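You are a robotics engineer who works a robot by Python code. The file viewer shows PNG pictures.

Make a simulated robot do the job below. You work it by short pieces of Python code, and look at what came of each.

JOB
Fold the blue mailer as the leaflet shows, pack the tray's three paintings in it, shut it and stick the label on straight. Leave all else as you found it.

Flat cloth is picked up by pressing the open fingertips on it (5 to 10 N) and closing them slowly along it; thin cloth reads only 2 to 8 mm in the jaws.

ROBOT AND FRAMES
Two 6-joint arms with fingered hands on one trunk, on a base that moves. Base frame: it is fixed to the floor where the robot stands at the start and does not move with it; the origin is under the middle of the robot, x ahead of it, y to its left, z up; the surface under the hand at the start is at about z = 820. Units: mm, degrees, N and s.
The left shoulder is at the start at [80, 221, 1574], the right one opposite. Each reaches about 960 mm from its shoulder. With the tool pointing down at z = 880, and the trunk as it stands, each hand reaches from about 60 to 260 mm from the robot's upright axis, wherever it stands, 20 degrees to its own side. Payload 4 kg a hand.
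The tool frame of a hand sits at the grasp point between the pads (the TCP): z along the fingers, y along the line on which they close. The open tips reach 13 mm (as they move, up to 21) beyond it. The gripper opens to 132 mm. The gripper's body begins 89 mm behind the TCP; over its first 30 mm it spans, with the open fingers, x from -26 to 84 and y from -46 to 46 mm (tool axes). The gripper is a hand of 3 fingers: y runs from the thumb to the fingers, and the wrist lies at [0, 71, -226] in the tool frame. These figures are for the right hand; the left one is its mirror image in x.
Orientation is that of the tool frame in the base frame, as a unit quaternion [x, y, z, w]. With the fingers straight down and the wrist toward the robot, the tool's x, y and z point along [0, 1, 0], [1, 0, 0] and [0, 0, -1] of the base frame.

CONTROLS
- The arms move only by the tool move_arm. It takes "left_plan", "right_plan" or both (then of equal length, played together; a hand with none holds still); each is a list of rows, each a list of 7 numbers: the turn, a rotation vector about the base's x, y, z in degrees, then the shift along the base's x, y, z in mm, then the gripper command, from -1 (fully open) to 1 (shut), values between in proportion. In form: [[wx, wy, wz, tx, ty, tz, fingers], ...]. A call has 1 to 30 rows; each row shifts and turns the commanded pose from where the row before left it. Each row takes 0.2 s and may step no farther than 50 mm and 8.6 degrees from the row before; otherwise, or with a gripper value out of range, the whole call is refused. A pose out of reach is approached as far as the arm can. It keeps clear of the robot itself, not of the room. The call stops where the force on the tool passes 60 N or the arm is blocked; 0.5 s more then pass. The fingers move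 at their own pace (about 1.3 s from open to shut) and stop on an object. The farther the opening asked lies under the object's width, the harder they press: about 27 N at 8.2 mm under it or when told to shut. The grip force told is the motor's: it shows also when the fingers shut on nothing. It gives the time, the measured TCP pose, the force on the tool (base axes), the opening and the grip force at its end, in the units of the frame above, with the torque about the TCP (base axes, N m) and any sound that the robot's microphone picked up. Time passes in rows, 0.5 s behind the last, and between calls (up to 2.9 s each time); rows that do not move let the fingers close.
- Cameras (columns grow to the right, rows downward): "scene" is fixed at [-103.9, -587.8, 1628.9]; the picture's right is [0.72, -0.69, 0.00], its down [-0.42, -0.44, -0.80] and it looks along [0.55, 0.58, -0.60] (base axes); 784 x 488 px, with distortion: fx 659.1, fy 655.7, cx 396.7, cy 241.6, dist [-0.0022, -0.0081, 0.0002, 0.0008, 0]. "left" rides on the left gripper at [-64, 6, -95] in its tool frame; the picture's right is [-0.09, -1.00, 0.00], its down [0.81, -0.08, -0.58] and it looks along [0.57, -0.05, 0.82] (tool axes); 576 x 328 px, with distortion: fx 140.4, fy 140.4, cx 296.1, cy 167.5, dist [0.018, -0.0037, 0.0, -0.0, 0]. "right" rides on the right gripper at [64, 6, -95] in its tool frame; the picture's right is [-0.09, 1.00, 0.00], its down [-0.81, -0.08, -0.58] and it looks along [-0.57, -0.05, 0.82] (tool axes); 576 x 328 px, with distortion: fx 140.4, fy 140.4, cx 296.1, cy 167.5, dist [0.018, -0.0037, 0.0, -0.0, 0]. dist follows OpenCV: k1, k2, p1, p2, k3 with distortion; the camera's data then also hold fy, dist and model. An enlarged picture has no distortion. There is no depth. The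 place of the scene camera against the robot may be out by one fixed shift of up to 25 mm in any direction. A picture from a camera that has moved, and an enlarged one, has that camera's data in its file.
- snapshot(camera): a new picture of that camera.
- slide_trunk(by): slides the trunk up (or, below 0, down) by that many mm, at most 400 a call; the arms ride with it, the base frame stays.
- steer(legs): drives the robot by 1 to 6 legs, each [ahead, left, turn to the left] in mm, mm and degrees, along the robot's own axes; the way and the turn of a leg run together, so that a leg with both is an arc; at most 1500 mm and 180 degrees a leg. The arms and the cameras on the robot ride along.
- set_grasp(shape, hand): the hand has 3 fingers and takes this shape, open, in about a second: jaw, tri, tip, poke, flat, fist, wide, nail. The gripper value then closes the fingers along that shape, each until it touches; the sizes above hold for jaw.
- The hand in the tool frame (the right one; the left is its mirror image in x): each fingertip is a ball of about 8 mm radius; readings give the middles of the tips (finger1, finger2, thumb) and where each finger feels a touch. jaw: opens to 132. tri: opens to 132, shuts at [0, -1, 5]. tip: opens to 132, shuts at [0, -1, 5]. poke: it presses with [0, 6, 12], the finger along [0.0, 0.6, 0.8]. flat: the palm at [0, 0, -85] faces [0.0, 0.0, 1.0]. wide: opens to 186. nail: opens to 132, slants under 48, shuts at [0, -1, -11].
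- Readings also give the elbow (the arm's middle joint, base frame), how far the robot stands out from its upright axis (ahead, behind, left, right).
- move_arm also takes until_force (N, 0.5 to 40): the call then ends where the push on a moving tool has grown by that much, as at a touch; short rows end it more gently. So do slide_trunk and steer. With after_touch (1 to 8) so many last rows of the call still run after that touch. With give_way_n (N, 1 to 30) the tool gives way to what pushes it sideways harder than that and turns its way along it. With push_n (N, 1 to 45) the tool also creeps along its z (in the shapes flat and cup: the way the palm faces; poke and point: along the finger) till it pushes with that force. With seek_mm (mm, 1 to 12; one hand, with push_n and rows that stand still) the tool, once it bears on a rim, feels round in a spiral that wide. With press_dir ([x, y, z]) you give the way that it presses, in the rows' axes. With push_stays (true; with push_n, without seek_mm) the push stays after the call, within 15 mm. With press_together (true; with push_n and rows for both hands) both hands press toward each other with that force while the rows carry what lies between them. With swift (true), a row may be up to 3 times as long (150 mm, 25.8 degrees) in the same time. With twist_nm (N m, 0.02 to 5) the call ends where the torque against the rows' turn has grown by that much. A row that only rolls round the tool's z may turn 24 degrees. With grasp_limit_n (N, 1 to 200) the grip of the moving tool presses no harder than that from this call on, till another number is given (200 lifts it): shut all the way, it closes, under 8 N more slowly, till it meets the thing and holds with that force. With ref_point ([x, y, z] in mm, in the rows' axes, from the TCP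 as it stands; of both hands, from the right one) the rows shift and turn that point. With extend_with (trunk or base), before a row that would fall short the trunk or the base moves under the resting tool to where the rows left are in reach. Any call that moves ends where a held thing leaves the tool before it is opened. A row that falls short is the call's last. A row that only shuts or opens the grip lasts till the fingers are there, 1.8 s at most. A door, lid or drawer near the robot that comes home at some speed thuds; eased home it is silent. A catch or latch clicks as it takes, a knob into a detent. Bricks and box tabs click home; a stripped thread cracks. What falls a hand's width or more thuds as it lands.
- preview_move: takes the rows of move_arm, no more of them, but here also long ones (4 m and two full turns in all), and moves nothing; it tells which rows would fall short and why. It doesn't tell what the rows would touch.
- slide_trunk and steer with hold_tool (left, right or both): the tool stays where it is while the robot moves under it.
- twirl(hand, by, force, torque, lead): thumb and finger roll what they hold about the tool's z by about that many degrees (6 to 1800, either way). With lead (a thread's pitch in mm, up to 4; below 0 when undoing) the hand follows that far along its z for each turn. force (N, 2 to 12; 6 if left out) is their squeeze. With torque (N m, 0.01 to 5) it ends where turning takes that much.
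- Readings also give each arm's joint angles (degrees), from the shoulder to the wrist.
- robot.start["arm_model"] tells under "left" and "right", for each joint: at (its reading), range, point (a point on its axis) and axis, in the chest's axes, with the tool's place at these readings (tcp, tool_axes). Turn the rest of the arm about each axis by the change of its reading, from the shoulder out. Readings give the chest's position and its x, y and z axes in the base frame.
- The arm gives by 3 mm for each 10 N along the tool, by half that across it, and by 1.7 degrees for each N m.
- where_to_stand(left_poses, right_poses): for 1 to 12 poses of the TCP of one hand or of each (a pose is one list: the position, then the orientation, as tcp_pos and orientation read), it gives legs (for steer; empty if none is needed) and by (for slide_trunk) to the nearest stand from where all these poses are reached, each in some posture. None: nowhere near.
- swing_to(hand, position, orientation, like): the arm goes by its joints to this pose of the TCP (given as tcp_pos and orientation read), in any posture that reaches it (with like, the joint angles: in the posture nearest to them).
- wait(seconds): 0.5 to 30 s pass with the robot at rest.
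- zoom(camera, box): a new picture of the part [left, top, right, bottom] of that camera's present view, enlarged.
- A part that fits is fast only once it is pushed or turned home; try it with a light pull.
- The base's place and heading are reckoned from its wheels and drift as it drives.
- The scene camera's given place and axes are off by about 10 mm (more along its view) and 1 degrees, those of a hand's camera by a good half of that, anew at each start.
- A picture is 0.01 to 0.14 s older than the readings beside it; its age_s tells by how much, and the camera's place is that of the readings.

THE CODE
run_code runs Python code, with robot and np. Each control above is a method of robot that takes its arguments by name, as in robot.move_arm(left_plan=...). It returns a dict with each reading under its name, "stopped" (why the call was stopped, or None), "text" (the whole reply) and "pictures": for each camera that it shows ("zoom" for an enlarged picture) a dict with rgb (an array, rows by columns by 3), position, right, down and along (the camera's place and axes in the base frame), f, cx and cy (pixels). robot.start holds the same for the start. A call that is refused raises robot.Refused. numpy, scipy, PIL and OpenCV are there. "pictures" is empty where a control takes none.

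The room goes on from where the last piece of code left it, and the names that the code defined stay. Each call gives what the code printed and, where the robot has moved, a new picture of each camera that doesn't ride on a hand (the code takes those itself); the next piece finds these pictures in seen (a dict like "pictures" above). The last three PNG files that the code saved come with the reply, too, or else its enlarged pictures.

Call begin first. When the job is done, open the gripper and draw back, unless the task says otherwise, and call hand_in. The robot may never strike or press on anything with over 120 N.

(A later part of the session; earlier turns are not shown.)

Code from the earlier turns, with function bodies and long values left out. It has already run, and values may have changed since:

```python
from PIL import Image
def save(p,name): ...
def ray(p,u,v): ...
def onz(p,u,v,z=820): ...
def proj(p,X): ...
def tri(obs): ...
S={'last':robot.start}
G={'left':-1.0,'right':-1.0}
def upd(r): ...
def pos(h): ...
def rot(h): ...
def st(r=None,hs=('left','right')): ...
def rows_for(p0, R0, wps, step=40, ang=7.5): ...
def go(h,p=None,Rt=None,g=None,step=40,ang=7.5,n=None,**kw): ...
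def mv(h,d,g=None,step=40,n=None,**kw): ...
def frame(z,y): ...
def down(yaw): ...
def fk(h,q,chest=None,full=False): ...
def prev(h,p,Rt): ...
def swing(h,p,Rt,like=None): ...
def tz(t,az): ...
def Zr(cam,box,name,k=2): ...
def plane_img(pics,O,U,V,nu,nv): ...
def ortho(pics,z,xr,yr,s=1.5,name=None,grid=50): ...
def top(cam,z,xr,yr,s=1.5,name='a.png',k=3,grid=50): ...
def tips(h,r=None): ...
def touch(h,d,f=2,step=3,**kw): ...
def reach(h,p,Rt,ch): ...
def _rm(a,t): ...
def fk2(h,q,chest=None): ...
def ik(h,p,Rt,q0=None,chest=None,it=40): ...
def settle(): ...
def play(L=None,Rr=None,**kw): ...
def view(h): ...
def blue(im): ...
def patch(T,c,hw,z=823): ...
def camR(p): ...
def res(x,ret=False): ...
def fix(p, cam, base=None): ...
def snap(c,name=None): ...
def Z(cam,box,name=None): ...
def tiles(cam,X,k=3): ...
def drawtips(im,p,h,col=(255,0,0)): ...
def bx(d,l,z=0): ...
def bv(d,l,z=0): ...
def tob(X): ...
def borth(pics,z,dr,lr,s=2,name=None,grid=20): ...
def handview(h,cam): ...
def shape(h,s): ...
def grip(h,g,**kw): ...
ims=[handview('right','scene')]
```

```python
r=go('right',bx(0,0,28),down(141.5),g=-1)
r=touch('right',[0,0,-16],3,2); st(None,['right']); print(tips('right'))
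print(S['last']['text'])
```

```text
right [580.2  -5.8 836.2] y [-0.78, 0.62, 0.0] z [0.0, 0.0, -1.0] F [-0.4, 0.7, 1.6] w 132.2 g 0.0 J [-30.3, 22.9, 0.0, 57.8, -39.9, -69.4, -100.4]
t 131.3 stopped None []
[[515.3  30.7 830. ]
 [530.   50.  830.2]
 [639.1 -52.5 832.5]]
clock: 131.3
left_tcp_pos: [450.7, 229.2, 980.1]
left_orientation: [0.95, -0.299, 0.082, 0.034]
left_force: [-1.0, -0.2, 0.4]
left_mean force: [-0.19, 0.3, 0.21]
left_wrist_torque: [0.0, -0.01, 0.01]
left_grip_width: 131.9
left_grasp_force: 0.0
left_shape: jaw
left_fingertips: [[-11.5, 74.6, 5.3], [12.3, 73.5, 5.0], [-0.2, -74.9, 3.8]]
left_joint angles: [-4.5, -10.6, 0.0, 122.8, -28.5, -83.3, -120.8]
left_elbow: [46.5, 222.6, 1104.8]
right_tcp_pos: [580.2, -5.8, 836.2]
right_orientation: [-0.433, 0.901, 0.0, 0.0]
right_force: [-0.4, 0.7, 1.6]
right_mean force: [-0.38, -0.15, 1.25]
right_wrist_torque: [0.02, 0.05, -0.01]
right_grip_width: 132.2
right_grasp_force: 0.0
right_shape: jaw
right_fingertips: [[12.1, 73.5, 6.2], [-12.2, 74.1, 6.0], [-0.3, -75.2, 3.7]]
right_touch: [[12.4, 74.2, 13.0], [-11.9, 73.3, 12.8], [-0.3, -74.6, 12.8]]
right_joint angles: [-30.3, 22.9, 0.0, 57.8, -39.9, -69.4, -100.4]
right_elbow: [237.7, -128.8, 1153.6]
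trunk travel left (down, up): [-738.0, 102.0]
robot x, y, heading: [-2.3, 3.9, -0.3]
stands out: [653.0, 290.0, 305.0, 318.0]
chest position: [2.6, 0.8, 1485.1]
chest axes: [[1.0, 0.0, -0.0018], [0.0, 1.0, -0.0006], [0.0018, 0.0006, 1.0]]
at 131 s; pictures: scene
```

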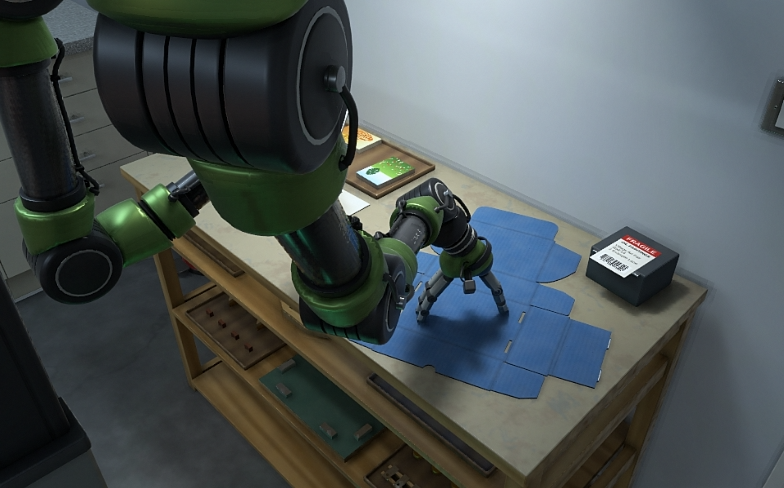

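```python
rows=[[0]*6+[-1]]*3+rows_for(pos('right'),rot('right'),[(pos('right')+[-69,20,0],rot('right'),-1,8),(pos('right')+[-69,20,0],down(120),-1,10)])
r=play(Rr=rows,push_n=5); st(r,['right']); st(None,['right'])
r=mv('right',[0,0,110])
def btop(cam,z,dr,lr,s=2,name='a.png',k=3,grid=20):
    T=tiles(cam,[bx(d,l,z) for d in np.linspace(*dr,5) for l in np.linspace(*lr,5)],k); borth(T,z,dr,lr,s,name,grid); return T
B={'c':np.array([510.,15]),'a':0}
T=btop('right',3,(-160,200),(-270,270),2)
```

```text
right [511.5  14.1 834.4] y [-0.51, 0.86, 0.0] z [-0.0, -0.0, -1.0] F [0.3, 0.6, 3.7] w 130.8 g 0.1 J [-36.9, 19.0, 0.0, 63.6, -39.8, -88.2, -80.6]
t 136.2 stopped None ["right joints allow a turn about the tool's z of: [260.0, -80.0]"]
right [511.7  14.  834.4] y [-0.51, 0.86, 0.0] z [-0.0, -0.0, -1.0] F [0.3, -0.8, 4.5] w 131.1 g 0.1 J [-36.9, 19.1, 0.0, 63.4, -39.8, -88.3, -80.5]
t 136.8 stopped None []
at 139 s; pictures: scene, a.png
```

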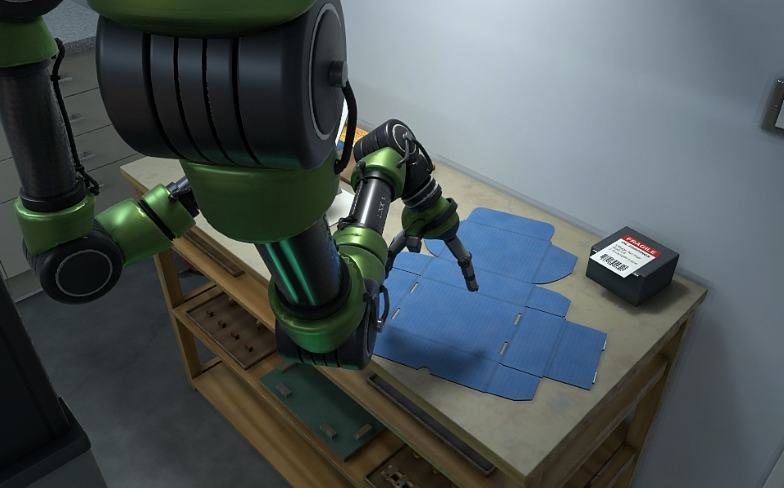

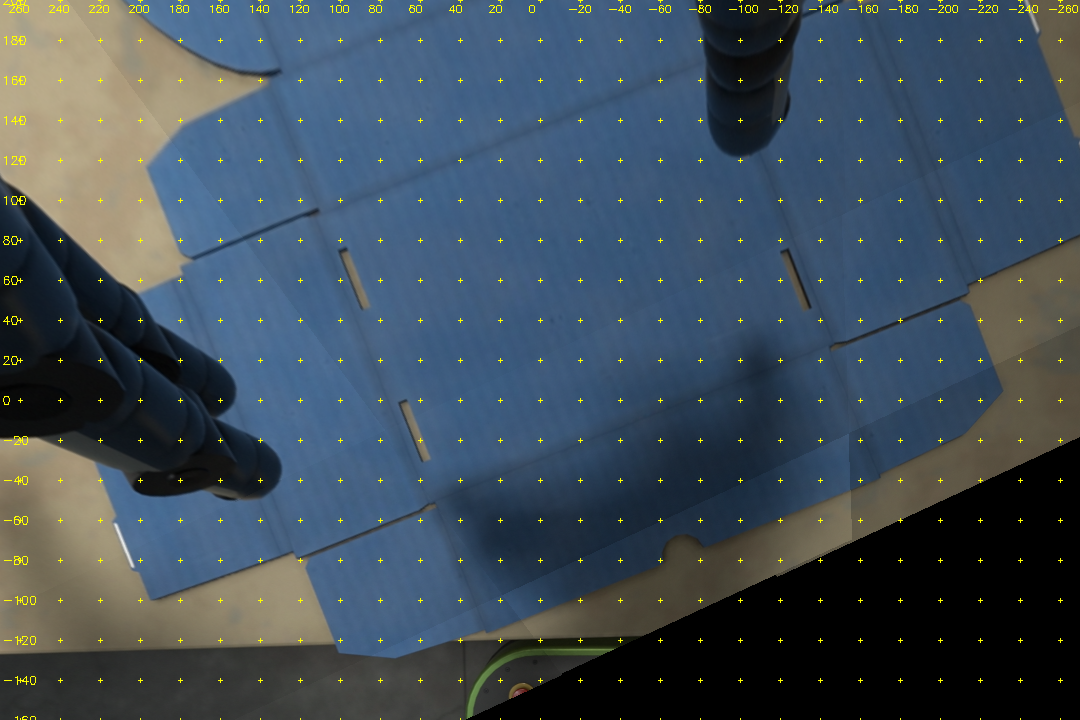

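```python
B={'c':np.array([571.,-2]),'a':21.5}
shape('right','wide')
r=go('right',bx(0,0,20),down(135),g=-1)
r=touch('right',[0,0,-25],3,2); st(None,['right']); print(tips('right'),S['last'].get('right_touch'),S['last']['right_fingertips'])
rows=[[0]*6+[-1]]*3+rows_for(pos('right'),rot('right'),[(pos('right')+[-20,5,0],rot('right'),-1,5)])
r=play(Rr=rows,push_n=8); st(r,['right']); print(r.get('right_touch'),r['right_fingertips'])
T=btop('right',3,(-160,100),(-200,200),2)
```

```text
right [571.1  -2.9 819. ] y [-0.71, 0.7, 0.0] z [0.0, 0.01, -1.0] F [0.4, -0.1, 1.5] w 185.5 g 0.1 J [-31.3, 24.5, 0.0, 52.2, -41.2, -70.7, -91.6]
t 145.5 stopped None []
[[490.3  60.2 831.7]
 [506.8  76.7 831.2]
 [643.8 -76.2 833.8]] [[12.0, 103.0, -5.3], [-10.9, 102.3, -5.0], None] [[12.1, 101.8, -12.5], [-11.2, 101.8, -11.9], [0.7, -103.2, -15.0]]
right [553.    3.5 815.3] y [-0.71, 0.71, 0.0] z [0.01, 0.01, -1.0] F [0.9, -0.7, 7.4] w 185.5 g 0.1 J [-33.0, 21.9, 0.0, 56.0, -41.0, -72.6, -91.0]
t 147.8 stopped None ["right joints allow a turn about the tool's z of: [60.0, -60.0]"]
[[12.0, 103.6, -7.4], [-12.0, 101.3, -6.7], [-0.2, -103.7, -6.9]] [[12.2, 103.2, -13.4], [-12.2, 102.4, -13.2], [0.3, -103.7, -15.7]]
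at 148 s; pictures: scene, a.png
```

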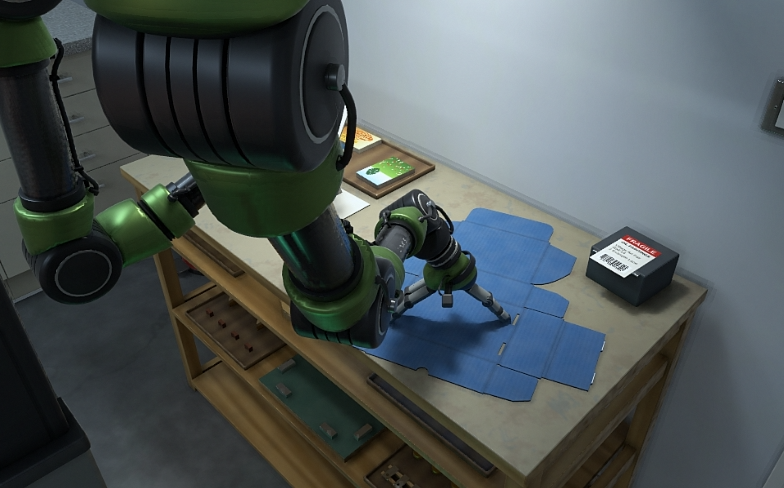

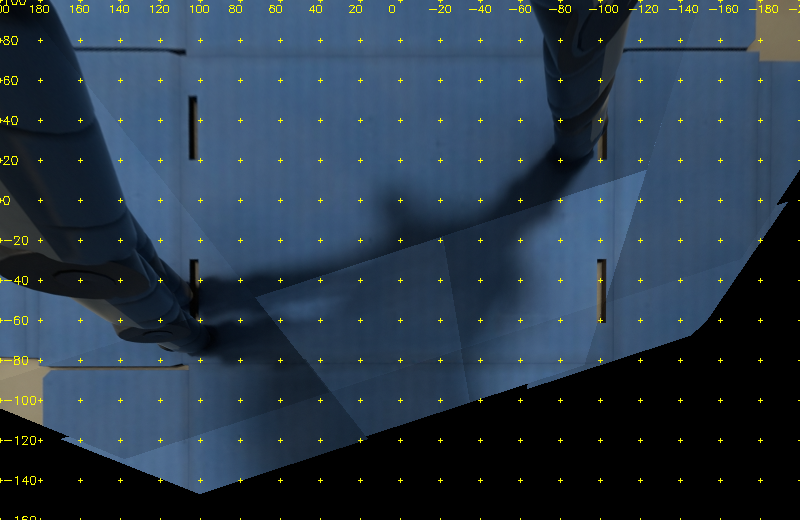

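```python
B['c']=bx(-4.7,1)[:2]; print(B)
r=mv('right',[0,0,60]); shape('right','jaw'); r=go('right',[520,-150,980],g=0.9)
def caps(h,q,chest=None):
    t,A,P,Ax=fk2(h,q,chest); sx=1 if h=='right' else -1
    T=lambda v:t+A@np.array(v,float)
    return [('upper',P[1],P[3],62),('fore',P[3],P[5],52),('wrist',P[5]-Ax[5]*25,P[5]+Ax[5]*25,55),('w2',P[5],T([0,15,-150]),42),('palm',T([0,0,-125]),T([0,0,-120]),47),('cam',T([sx*45,6,-110]),T([sx*70,6,-98]),17)]
def segd(a,b,c,d):
    s=np.linspace(0,1,12)[:,None]; X=a+(b-a)*s; u=d-c; t=np.clip((X-c)@u/max(u@u,1e-9),0,1)[:,None]
    return np.linalg.norm(X-(c+u*t),axis=1).min()
def armgap(ql,qr):
    return min((round(segd(a,b,c,d)-r1-r2),n1,n2) for n1,a,b,r1 in caps('left',ql) for n2,c,d,r2 in caps('right',qr))
def bf(z,y): return frame(bv(*z),bv(*y))
def bt(t,az):  # tool z tilted by t toward box azimuth az (0=+d, 90=+l)
    return tz(t,az)
def bd(az): return np.array([np.cos(np.radians(az)),np.sin(np.radians(az)),0])
QR_OUT=[0,20,0,70,40,-60,100]; QL_OUT=[0,20,0,70,40,-60,100]
Rh=bf(bt(20,100),bd(-110))
qr,e=ik('right',bx(10,-70,15),Rh,QR_OUT); print(qr,e)
Rl=bf(bt(8,0),bd(180))
for l in (35,60):
    ql,e=ik('left',bx(-130,l,0),Rl); print(ql,e,armgap(ql,qr))
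print(ik('right',bx(10,-120,150),Rh,QR_OUT))
```

```text
{'c': array([566.3,  -2.8]), 'a': 21.5}
[ -2.5  45.    0.   12.   59.7 -76.6  70.7] 3.794587718379952
[-46.7   0.8   0.   82.4 -47.4 -69.3 -99.8] 0.020948334019911197 (121, 'wrist', 'fore')
[ -45.2   -2.8    0.    86.3  -47.1  -68.4 -101.2] 0.009027316155595775 (141, 'palm', 'palm')
(array([  2.3,  33.3,   0. ,  57.6,  57.5, -99.3,  97.5]), 0.007010566887508352)
at 154 s; pictures: scene
```

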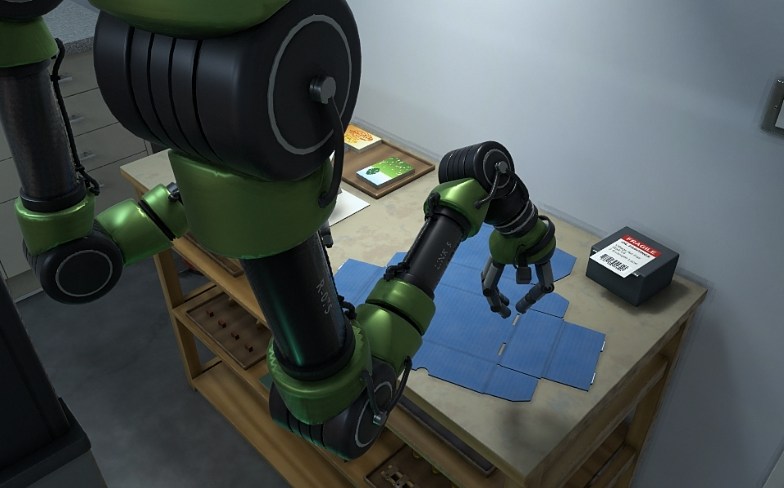

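```python
Rh=bf(bt(12,70),bd(-140))
qr,e=ik('right',bx(10,-70,15),Rh,QR_OUT); print(qr,e,armgap(ql,qr))
q,e=ik('right',bx(10,-100,130),Rh,qr); print(q,e)
r=swing('right',bx(10,-100,130),Rh,q); settle(); st(None,['right'])
r=go('right',bx(10,-70,40),Rh,g=0.9)
r=touch('right',[0,0,-32],4,3); st(None,['right']); print(tob(tips('right')),S['last'].get('right_touch'))
shape('left','nail')
r=go('left',bx(-135,45,60),Rl,g=0.3); st()
print(tob(tips('left')))
snap('right','right.png');
```

```text
[ -5.8  20.1   0.   58.7  50.8 -60.4 108.1] 0.016413919235115326 (73, 'wrist', 'fore')
[ -2.5  18.9   0.   79.7  45.7 -76.2 121.7] 0.005625590694215999
right [613.4 -94.  949.7] y [-0.48, -0.86, -0.18] z [-0.01, 0.21, -0.98] F [1.1, 0.1, -0.8] w 5.5 g 0.0 J [-2.4, 18.5, 0.0, 80.9, 45.6, -76.8, 121.8]
t 160.2 stopped None []
right [599.2 -61.7 841.1] y [-0.49, -0.85, -0.18] z [-0.0, 0.21, -0.98] F [0.7, -0.3, 1.7] w 5.7 g 0.0 J [-5.9, 18.4, 0.0, 62.3, 50.2, -61.3, 109.8]
t 164.9 stopped None []
[[  8.9 -81.4  13.4]
 [ -6.2 -63.3  14.7]
 [ 19.2 -57.9  20. ]] [[16.3, 9.6, 14.2], None, None]
left [422.7 -11.1 878.2] y [-0.92, -0.37, -0.14] z [0.13, 0.05, -0.99] F [0.2, -0.1, 0.2] w 46.0 g 0.0 J [-47.3, -2.6, 0.0, 96.3, -45.4, -77.1, -106.9]
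right [599.5 -64.2 840.6] y [-0.49, -0.85, -0.18] z [-0.0, 0.21, -0.98] F [0.7, -1.1, 3.7] w 5.6 g 0.1 J [-6.0, 18.4, 0.0, 62.4, 50.1, -61.3, 109.9]
t 169.0 stopped None []
[[-168.5   56.7   64.6]
 [-168.7   33.5   65. ]
 [-106.4   45.2   74.2]]
at 169 s; pictures: scene, right.png
```

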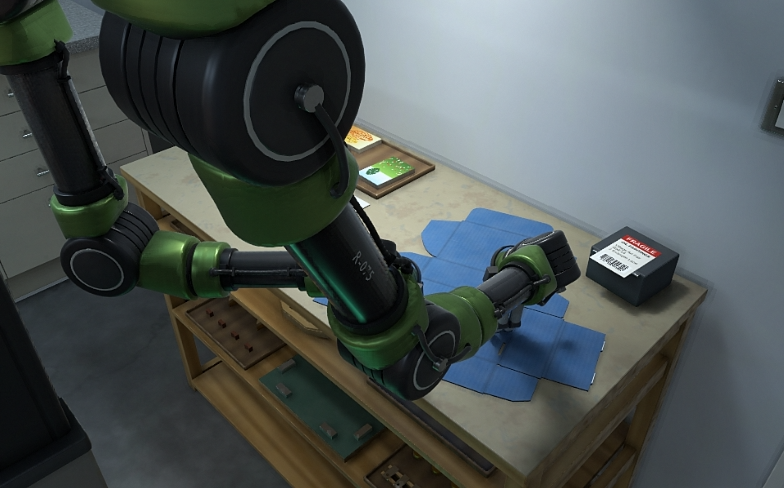

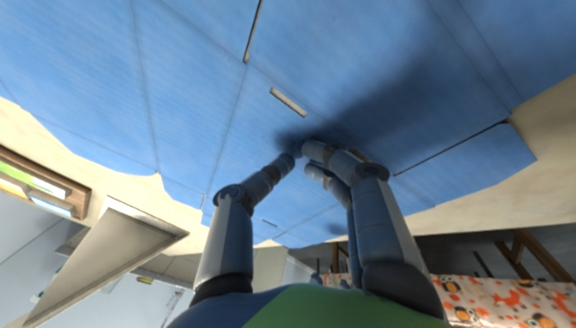

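```python
r=mv('right',[0,0,-2],n=2)
r=go('left',bx(-128,28,16),Rl)
r=touch('left',[0,0,-16],2,2); st(); print(tob(tips('left')),S['last'].get('left_touch'),S['last']['left_fingertips'])
p=Z('left',[200,95,392,204],'a.png'); snap('left','left.png');
```

```text
left [440.3 -22.8 821.6] y [-0.92, -0.36, -0.14] z [0.13, 0.05, -0.99] F [0.4, -0.1, 0.3] w 46.3 g 0.0 J [-46.7, 1.7, 0.0, 81.9, -47.3, -69.4, -100.2]
right [599.7 -64.1 840.3] y [-0.49, -0.85, -0.18] z [-0.0, 0.21, -0.98] F [-2.3, -0.8, 6.5] w 5.9 g 0.1 J [-6.0, 18.5, 0.0, 62.2, 50.1, -61.1, 109.9]
t 175.2 stopped None []
[[-156.3   39.6    7.9]
 [-156.7   16.4    8.3]
 [ -94.4   27.6   17.6]] None [[-12.0, 30.6, -10.7], [11.2, 30.9, -11.1], [-0.1, -32.1, -11.7]]
at 175 s; pictures: scene, a.png, left.png
```

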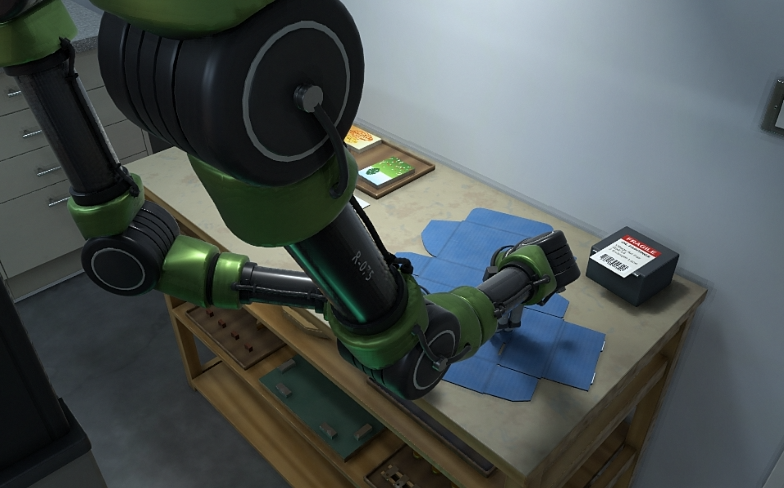

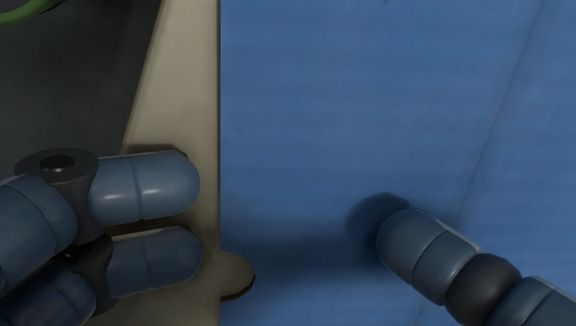

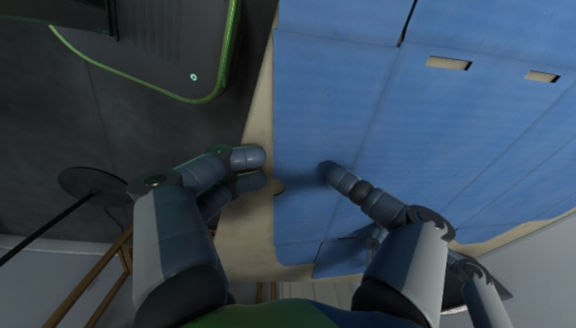

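```python
r=touch('left',[0,0,-4],1.5,1); st(None,['left']); print(tob(tips('left')),S['last'].get('left_touch'))
def tch(h):
    t=S['last'].get(h+'_touch')
    if not t: return None
    return [None if a is None else np.round(tob(pos(h)+rot(h).apply(a)),1).tolist() for a in t]
print(tch('left'))
for i in range(3):
    r=mv('left',bv(4,0),n=3); print(tob(tips('left'))[:2].tolist(),tch('left'),S['last']['left_mean force'],S['last']['right_mean force'])
p=Z('left',[200,95,392,204],'a.png')
```

```text
left [439.7 -23.8 821.8] y [-0.92, -0.36, -0.14] z [0.13, 0.05, -0.99] F [-0.6, 0.3, 0.3] w 46.0 g 0.0 J [-46.7, 1.6, 0.0, 82.1, -47.3, -69.4, -100.3]
t 177.1 stopped None []
[[-157.2   39.     8.1]
 [-157.6   15.8    8.5]
 [ -95.3   26.9   17.8]] [[-11.3, 28.6, -2.0], None, None]
[[-154.0, 38.2, -0.2], None, None]
[[-152.314182778591, 41.605239767684544, 7.962707610563143], [-152.00985813133892, 18.504491856993738, 8.169667693162637]] [[-149.5, 41.5, 0.1], None, None] [-0.24, -0.18, 1.43] [0.18, -0.16, 0.82]
[[-149.39800983104973, 39.071037958649285, 9.966957279686198], [-149.40700835433287, 16.07060482161254, 9.487379824752566]] [[-146.0, 39.4, 2.2], [-146.7, 16.8, 1.6], None] [-1.92, -0.18, 3.48] [-0.44, 0.32, 0.21]
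[[-144.9330687022725, 40.0150929119327, 9.406648972063522], [-144.94458517322087, 17.014137751500016, 8.95285487926185]] [[-142.1, 39.8, 1.3], [-142.3, 17.0, 1.5], None] [-1.35, -0.66, 3.54] [0.43, -0.08, 0.46]
at 182 s; pictures: scene, a.png
```

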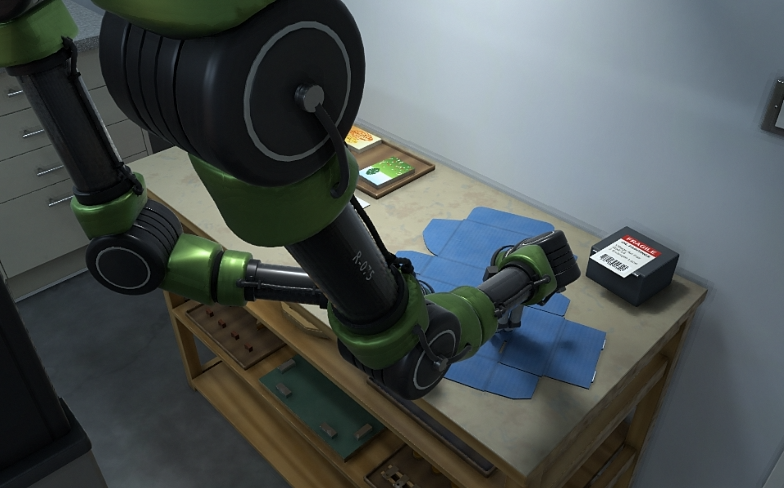

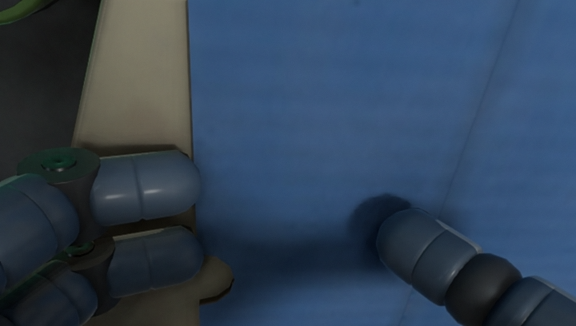

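```python
def both(pl,Rl_,gl,pr,Rr_,gr,step=40,ang=7.5,n=None,**kw):
    pl=pos('left') if pl is None else pl; pr=pos('right') if pr is None else pr
    Rl_=rot('left') if Rl_ is None else Rl_; Rr_=rot('right') if Rr_ is None else Rr_
    gl=G['left'] if gl is None else gl; gr=G['right'] if gr is None else gr
    n=n or max(len(rows_for(pos('left'),rot('left'),[(pl,Rl_,gl,None)],step,ang)),len(rows_for(pos('right'),rot('right'),[(pr,Rr_,gr,None)],step,ang)))
    return play(rows_for(pos('left'),rot('left'),[(pl,Rl_,gl,n)]),rows_for(pos('right'),rot('right'),[(pr,Rr_,gr,n)]),**kw)
both(pos('left')+[0,0,70],None,None,pos('right')+[0,0,70],None,None)
shape('left','jaw')
both([520,170,930],down(-160),0.9,[600,-170,930],down(-140),0.9)
r=upd(robot.slide_trunk(by=-65,hold_tool='both')); settle(); st(); print(S['last']['chest position'])
T=btop('left',3,(-160,200),(-270,270),2)
```

```text
left [520.  171.  933.4] y [-0.94, -0.34, -0.0] z [0.0, 0.01, -1.0] F [0.3, 0.3, -0.2] w 7.0 g 0.0 J [-11.4, 2.2, 0.0, 112.9, -20.1, -79.9, -151.7]
right [ 602.4 -170.4  928.9] y [-0.77, -0.64, 0.01] z [-0.0, -0.01, -1.0] F [0.0, 0.3, 0.3] w 6.2 g 0.1 J [-0.8, 14.9, 0.0, 96.1, 24.3, -79.0, 142.9]
t 189.6 stopped None []
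[3.7, -0.1, 1420.8]
at 190 s; pictures: scene, a.png
```

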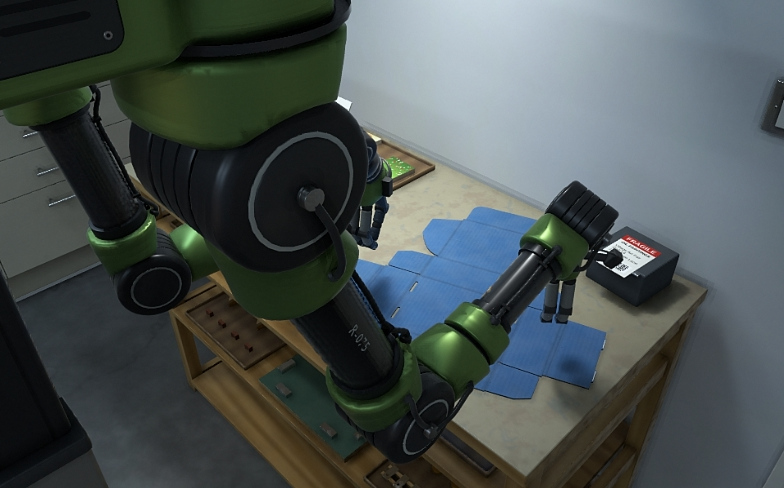

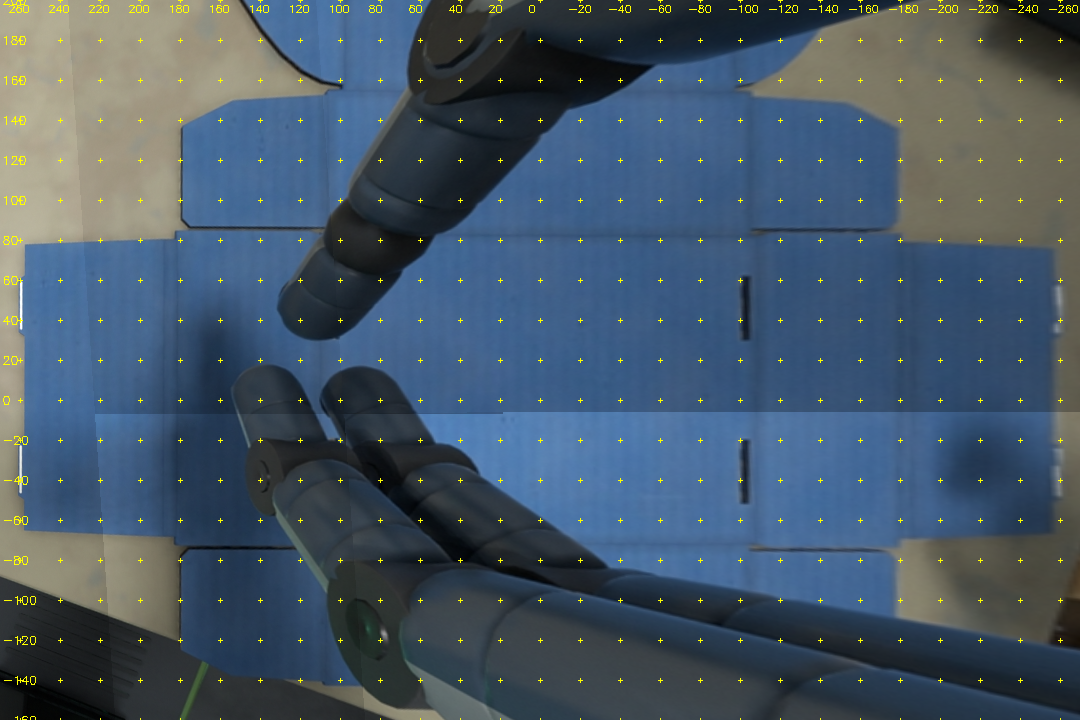

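```python
B['c']=bx(6,0.5)[:2]
pR=bx(100,-225,40); pL=bx(100,222,40); print(pL,pR,ik('right',pR-[0,0,27],down(-150)),ik('left',pL-[0,0,27],down(-150)),ik('right',[580,-215,833],down(-155)))
both(pL,down(-150),0.95,pR,down(-150),0.95)
touch('left',[0,0,-32],2,3); touch('right',[0,0,-32],2,3); st(); print(tch('left'),tch('right'))
snap('right','right.png');snap('left','left.png');
```

```text
[583.3 243.1 860. ] [ 747.2 -172.8  860. ] (array([ -1.3,  42.6,   0. ,  34.7,  26.3, -44.1, 137.7]), 0.0076992290609384) (array([  -1.6,    9.5,    0. ,   87. ,  -22.2,  -62.8, -144.2]), 0.004103710410190023) (array([  3. ,   8.6,   0. ,  88.2,  20. , -61.8, 148. ]), 0.0009052985325352812)
left [581.9 242.4 835.7] y [-0.87, -0.5, 0.0] z [-0.0, 0.0, -1.0] F [-0.1, 0.5, 0.5] w 3.7 g 0.0 J [-1.9, 8.7, 0.0, 88.6, -22.5, -63.5, -144.1]
right [ 747.4 -170.8  835.4] y [-0.87, -0.5, -0.0] z [0.0, 0.0, -1.0] F [-0.6, -0.5, 0.4] w 3.1 g 0.0 J [-1.4, 41.1, 0.0, 38.1, 25.4, -45.5, 139.1]
t 198.9 stopped None []
None [[93.4, -235.8, 0.1], None, [113.0, -221.7, 0.2]]
at 199 s; pictures: scene, right.png, left.png
```

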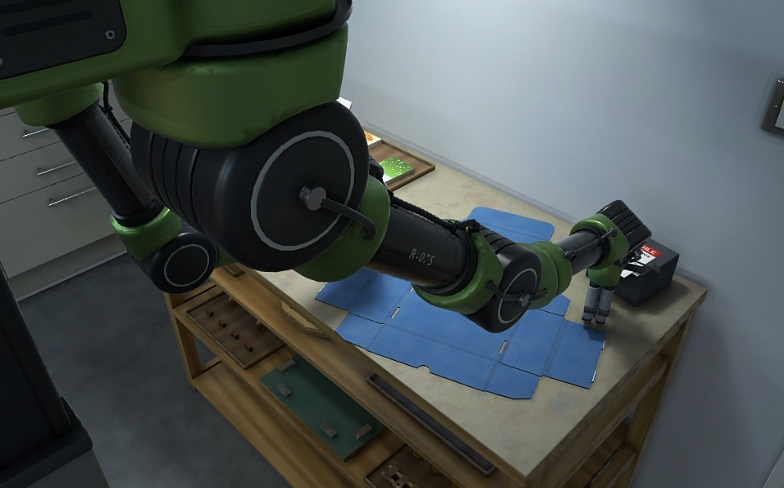

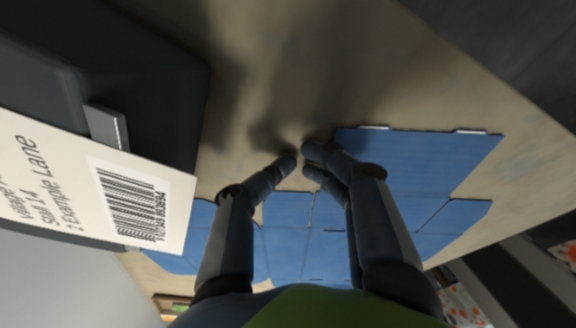

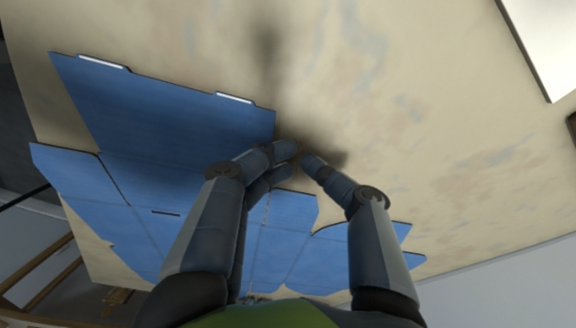

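```python
pr0=pos('right'); pl0=pos('left')
Rw=rows_for(pr0,rot('right'),[(pr0,rot('right'),.95,2),(pr0+[-20,-8,0],rot('right'),.95,4),(pr0+[-85,-30,0],down(-153),.95,10)])
Lw=rows_for(pl0,rot('left'),[(pl0,rot('left'),.95,2),(pl0+[-8,-6,0],rot('left'),.95,4),(pl0+[-8,-12,0],rot('left'),.95,10)])
r=play(Lw,Rw,push_n=3); st(); print(tch('left'),tch('right'))
snap('right','right.png');snap('left','left.png');
```

```text
left [574.6 230.  834.5] y [-0.87, -0.5, -0.0] z [-0.0, 0.01, -1.0] F [0.6, 0.5, 1.9] w 3.8 g 0.1 J [-3.5, 7.7, 0.0, 89.8, -23.4, -64.3, -142.5]
right [ 664.5 -200.   835.3] y [-0.89, -0.46, -0.0] z [0.0, -0.0, -1.0] F [1.2, 0.1, 2.9] w 3.0 g 0.1 J [1.2, 21.8, 0.0, 70.3, 21.2, -57.2, 145.5]
t 203.1 stopped None []
[None, None, [99.4, 213.8, -0.7]] [None, [-0.4, -206.2, 2.7], [23.7, -217.6, -0.1]]
at 203 s; pictures: scene, right.png, left.png
```

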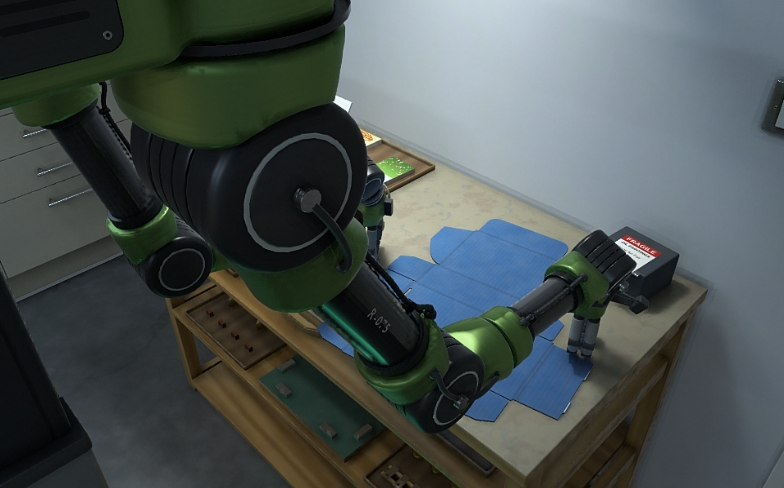

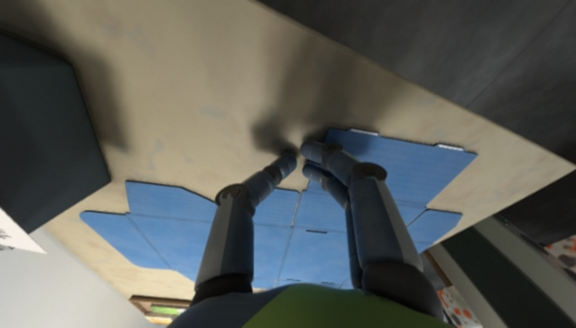

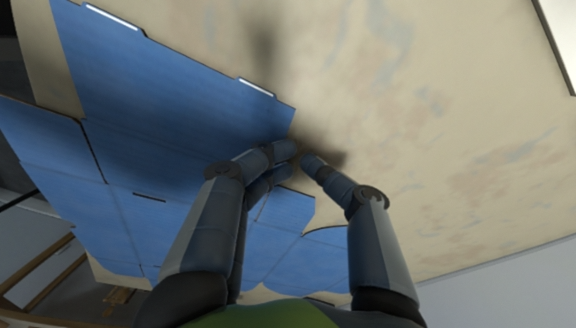

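```python
T=top('scene',822,[380,980],[-300,300],1.5,'a.png',k=3)
T=top('right',821,[680,980],[-250,100],2,'b.png',k=3)
```

```text
at 203 s; pictures: a.png, b.png
```

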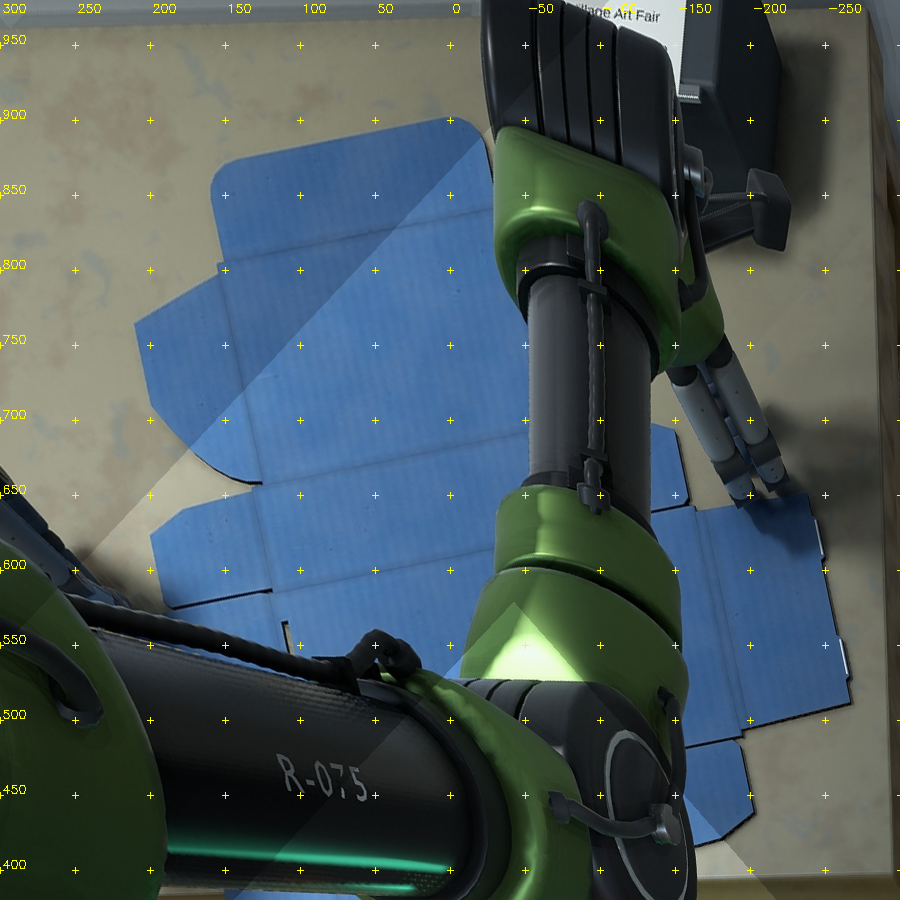

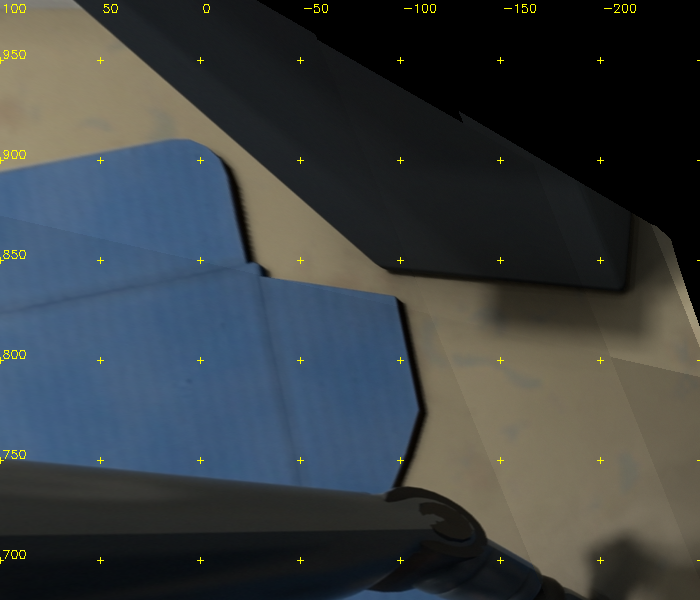

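```python
pr0=pos('right'); pl0=pos('left')
Rw=rows_for(pr0,rot('right'),[(pr0,rot('right'),.95,1),([566,-208,pr0[2]],down(-157),.95,14)])
Lw=rows_for(pl0,rot('left'),[(pl0,rot('left'),.95,1),([566,230,pl0[2]],rot('left'),.95,14)])
r=play(Lw,Rw,push_n=3); st()
both(pos('left')+[8,0,50],None,None,pos('right')+[8,0,50],None,None)
both([520,170,940],down(-160),-1,[520,-150,940],down(-150),-1)
B={'c':np.array([477.,5]),'a':0}
T=btop('left',3,(-160,200),(-270,270),2)
```

```text
left [566.9 230.1 834.6] y [-0.87, -0.5, 0.0] z [-0.0, 0.0, -1.0] F [0.6, -0.3, 3.7] w 3.8 g 0.0 J [-3.6, 6.5, 0.0, 91.2, -23.4, -64.6, -142.5]
right [ 564.5 -208.   834.1] y [-0.92, -0.39, 0.0] z [-0.0, 0.0, -1.0] F [0.7, -0.1, 2.3] w 4.2 g 0.1 J [2.2, 5.7, 0.0, 92.2, 18.0, -62.1, 151.7]
t 207.3 stopped None []
at 211 s; pictures: scene, a.png
```

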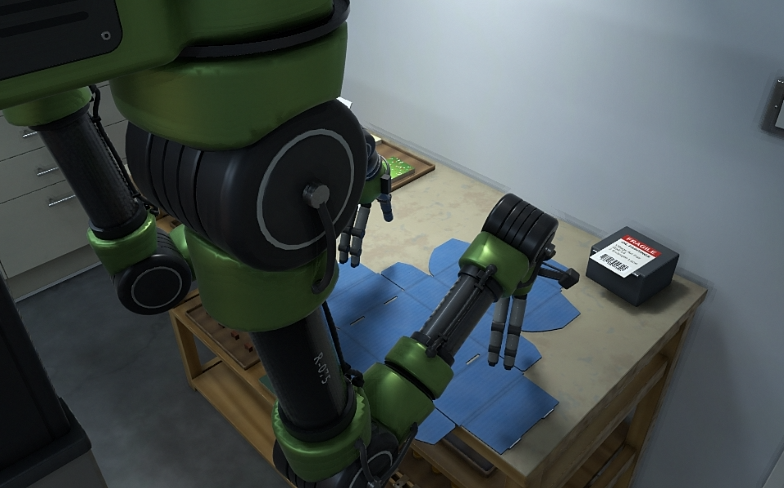

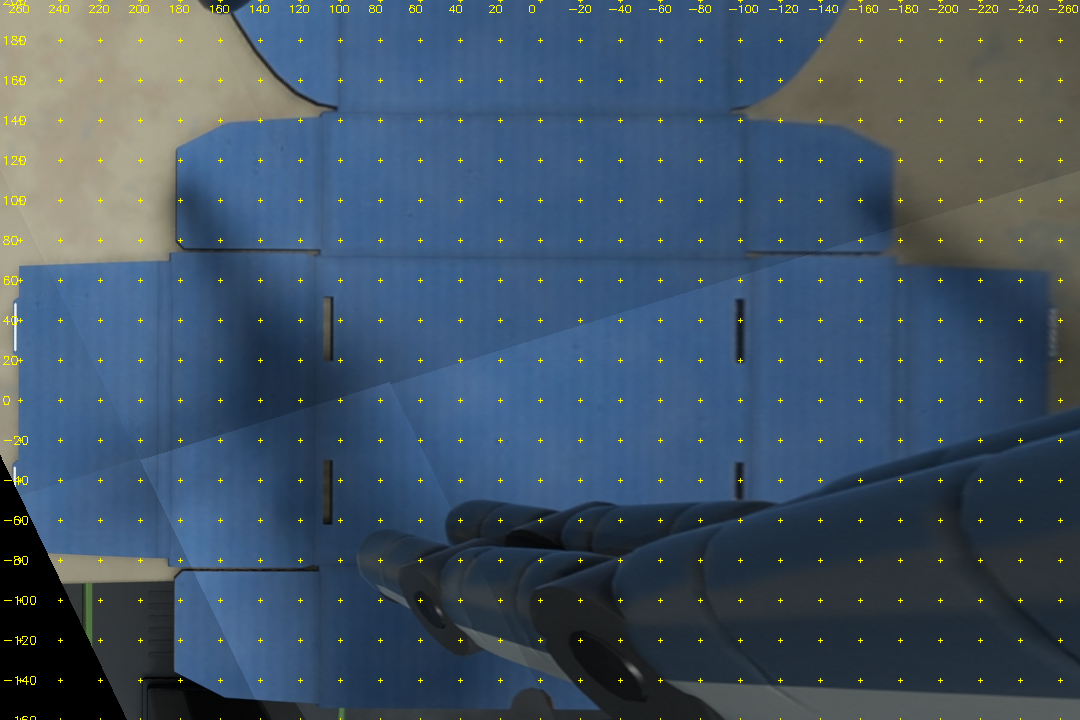

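```python
B={'c':np.array([471.5,8.3]),'a':-0.3}
Rl=bf(bt(20,0),bd(180))
for dx in (0,-60,-100):
    ch=np.array(S['last']['chest position'])+[dx,0,0]
    for l in (40,70):
        q,e=ik('left',bx(-115,l,0),Rl,[-30,0,0,110,-40,-70,-120],ch); print(dx,l,q,e,fk2('left',q,ch)[2][[3,5]].tolist())
print(robot.where_to_stand(left_poses=[list(map(float,np.r_[bx(-115,60,0),Rl.as_quat()]))])['text'])
prev('left',bx(-115,60,0),Rl)
```

```text
0 40 [ -51.5  -24.6    0.   111.4  -55.1  -55.2 -108.8] 0.00035087979974622564 [[1.6985320526752048, 315.07533236127705, 1064.8999763587522], [213.1348772871185, 49.70652286005577, 1007.8118575056416]]
0 70 [ -46.   -28.     0.   113.5  -53.9  -50.  -111.4] 0.0009457332567977684 [[-21.76508379640618, 322.43368699350026, 1072.76399614426], [213.28841415861717, 79.7083894582164, 1007.8076772537686]]
-60 40 [ -41.1  -18.3    0.   107.   -49.3  -48.1 -118.8] 0.00888527512531107 [[-44.14219787944684, 273.5444317613133, 1053.6657393876067], [213.11851169559975, 49.71752450745129, 1007.8011006011618]]
-60 70 [ -35.6  -21.1    0.   109.   -46.5  -43.6 -123.1] 0.010406888731841703 [[-63.4702388871177, 277.8786647546265, 1058.0784340173686], [213.28667104711678, 79.72925992848917, 1007.8029736994439]]
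-100 40 [ -35.9  -13.6    0.   103.1  -45.4  -44.9 -124.6] 0.004897128710911861 [[-63.87796305060451, 249.78476164641478, 1048.174351871519], [213.12568603722616, 49.72512611506875, 1007.7970410072671]]
-100 70 [ -30.8  -16.     0.   105.2  -41.8  -41.1 -129.6] 0.010712887893409802 [[-80.16793028137008, 254.1764737477722, 1050.7072303377086], [213.28300129741206, 79.73357322533619, 1007.7943530787394]]
legs: []
by: 0.0
every row is in reach
left fingertips at the last pose, as now bent (base frame): [[290.0, 80.0, 791.0], [289.0, 56.0, 791.0], [429.0, 67.0, 843.0]]
at 211 s; pictures: scene
```

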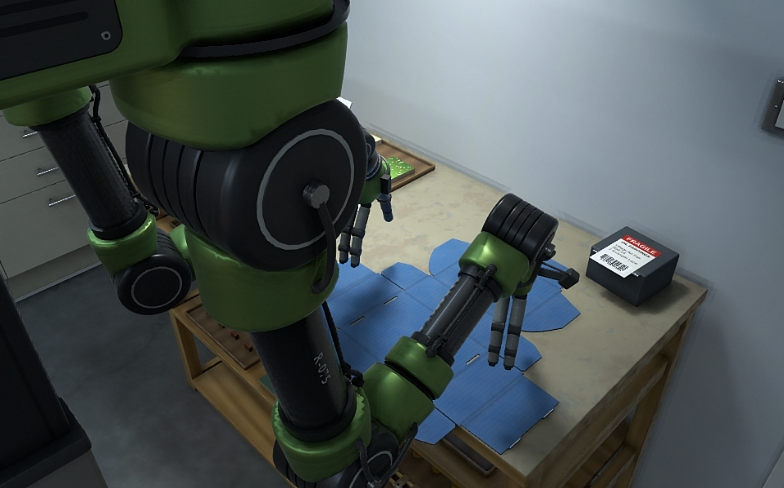

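```python
def tcp_for(X,Rt,ref): return np.array(X)-Rt.apply(ref)
def hold(h,X,Rt,g=0.9,n=12,above=40):
    go(h,np.array(X)+[0,0,above],Rt,g=g)
    touch(h,[0,0,-above+8],2,3)
    r=play(**{('L' if h=='left' else 'Rr'):[[0]*6+[g]]*4},push_n=n,push_stays=True,press_dir=[0,0,-1])
    print('hold',tob(pos(h)),r[h+'_force'],tch(h))
Rh=bf(bt(5,60),bd(-125))
print(ik('right',bx(20,-65,18),Rh))
go('right',bx(20,-65,90),Rh,g=0.9)
hold('right',bx(20,-65,0),Rh,n=14)
shape('left','nail')
NF=np.array([0,31,-11.]) # nail shape, g=.3: middle of the two finger tips
def fw(th,r=58,off=10): 
    t=np.radians(th); return (-77-r*np.cos(t)-off*np.sin(t), 1.5+r*np.sin(t)-off*np.cos(t))
Rl=bf(bt(26,0),bd(180))
go('left',tcp_for(bx(-170,60,70),Rl,NF),Rl,g=.3)
go('left',tcp_for(bx(-170,60,-12),Rl,NF),Rl,g=.3,step=25)
print(tob(tips('left')))
go('left',tcp_for(bx(-137,60,-12),Rl,NF),Rl,g=.3,step=8,until_force=3)
st(); print(tob(tips('left')),tch('left'))
snap('left','left.png');snap('right','right.png');
```

```text
(array([-14. ,  -1.2,   0. ,  99.3,  30.9, -64.8, 134.5]), 0.004019197823813703)
hold [ 22.  -66.6  17. ] [-6.2, -2.0, 15.0] [[29.6, -79.9, 3.0], [10.4, -66.5, 3.7], None]
[[-168.5   70.4  -11.5]
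 [-167.2   47.3  -11. ]
 [-112.    58.3   17.6]]
left [368.3  67.2 812.9] y [-0.9, 0.0, -0.44] z [0.44, -0.0, -0.9] F [-0.8, 0.3, -0.7] w 46.3 g 0.0 J [-50.6, -26.8, 0.0, 108.7, -65.4, -50.6, -99.7]
right [493.8 -57.3 839.8] y [-0.58, -0.81, -0.09] z [0.05, 0.08, -1.0] F [-3.8, 0.0, 14.5] w 6.0 g 0.0 J [-13.6, -1.2, 0.0, 99.4, 31.5, -64.7, 134.1]
t 227.6 stopped None []
[[-136.5   70.2  -11.4]
 [-135.1   47.1  -10.9]
 [ -80.    58.2   17.7]] None
at 228 s; pictures: scene, left.png, right.png
```

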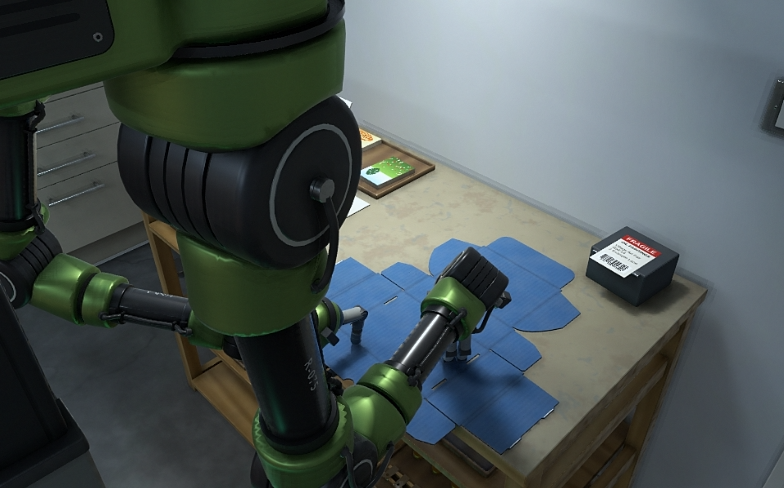

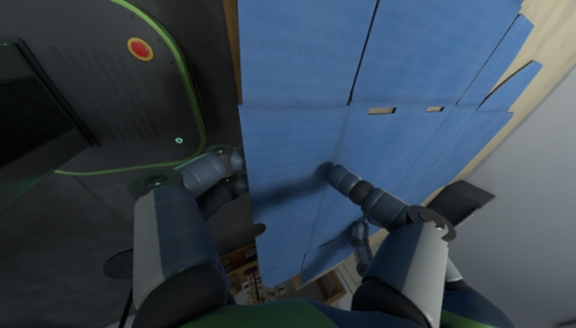

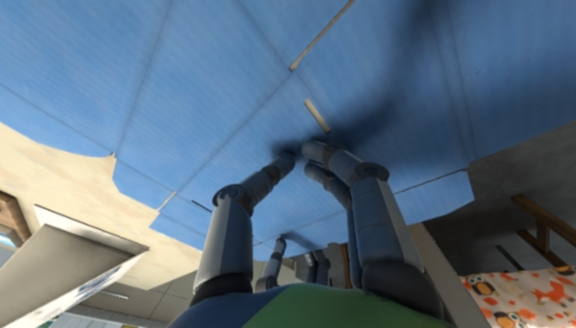

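```python
def path(h,wps,**kw):
    rows=rows_for(pos(h),rot(h),wps,kw.pop('step',15),kw.pop('ang',6))
    return play(**{('L' if h=='left' else 'Rr'):rows},**kw)
def fwp(th):
    Rt=bf(bt(np.interp(th,[0,90,130],[26,12,0]),0),bd(180)); d,z=fw(th)
    return (tcp_for(bx(d,60,z),Rt,NF),Rt,.3,None)
def mf(h): return np.array(S['last'][h+'_mean force'])
for a,b in [(0,15),(15,30),(30,60),(60,90)]:
    r=path('left',[fwp(t) for t in np.arange(a+5,b+1,5)],step=8)
    print(b,r['stopped'],mf('left'),mf('right'),tob(tips('left'))[0],tch('left'))
snap('left','left.png');snap('right','right.png');
```

```text
15 None [-0.5  0.2 -2.8] [-2.6 -0.5 14. ] [-135.4   73.4    4.8] [[-133.2, 73.1, 12.6], [-134.6, 49.3, 11.5], None]
30 None [ 0.1  0.6 -4.8] [-2.3 -0.  15.7] [-132.7   73.1   20.4] [[-130.7, 71.6, 27.0], [-131.2, 48.7, 27.0], None]
60 None [-2.8  2.9 -3.1] [ 1.6 -0.2 13.3] [-115.1   73.2   48.2] [[-110.9, 71.4, 52.7], [-112.0, 47.6, 53.3], None]
90 None [-3.1  1.2 -1.2] [ 1.5  1.  12.7] [-85.4  73.5  59.4] [None, [-79.2, 48.3, 61.0], None]
at 236 s; pictures: scene, left.png, right.png
```

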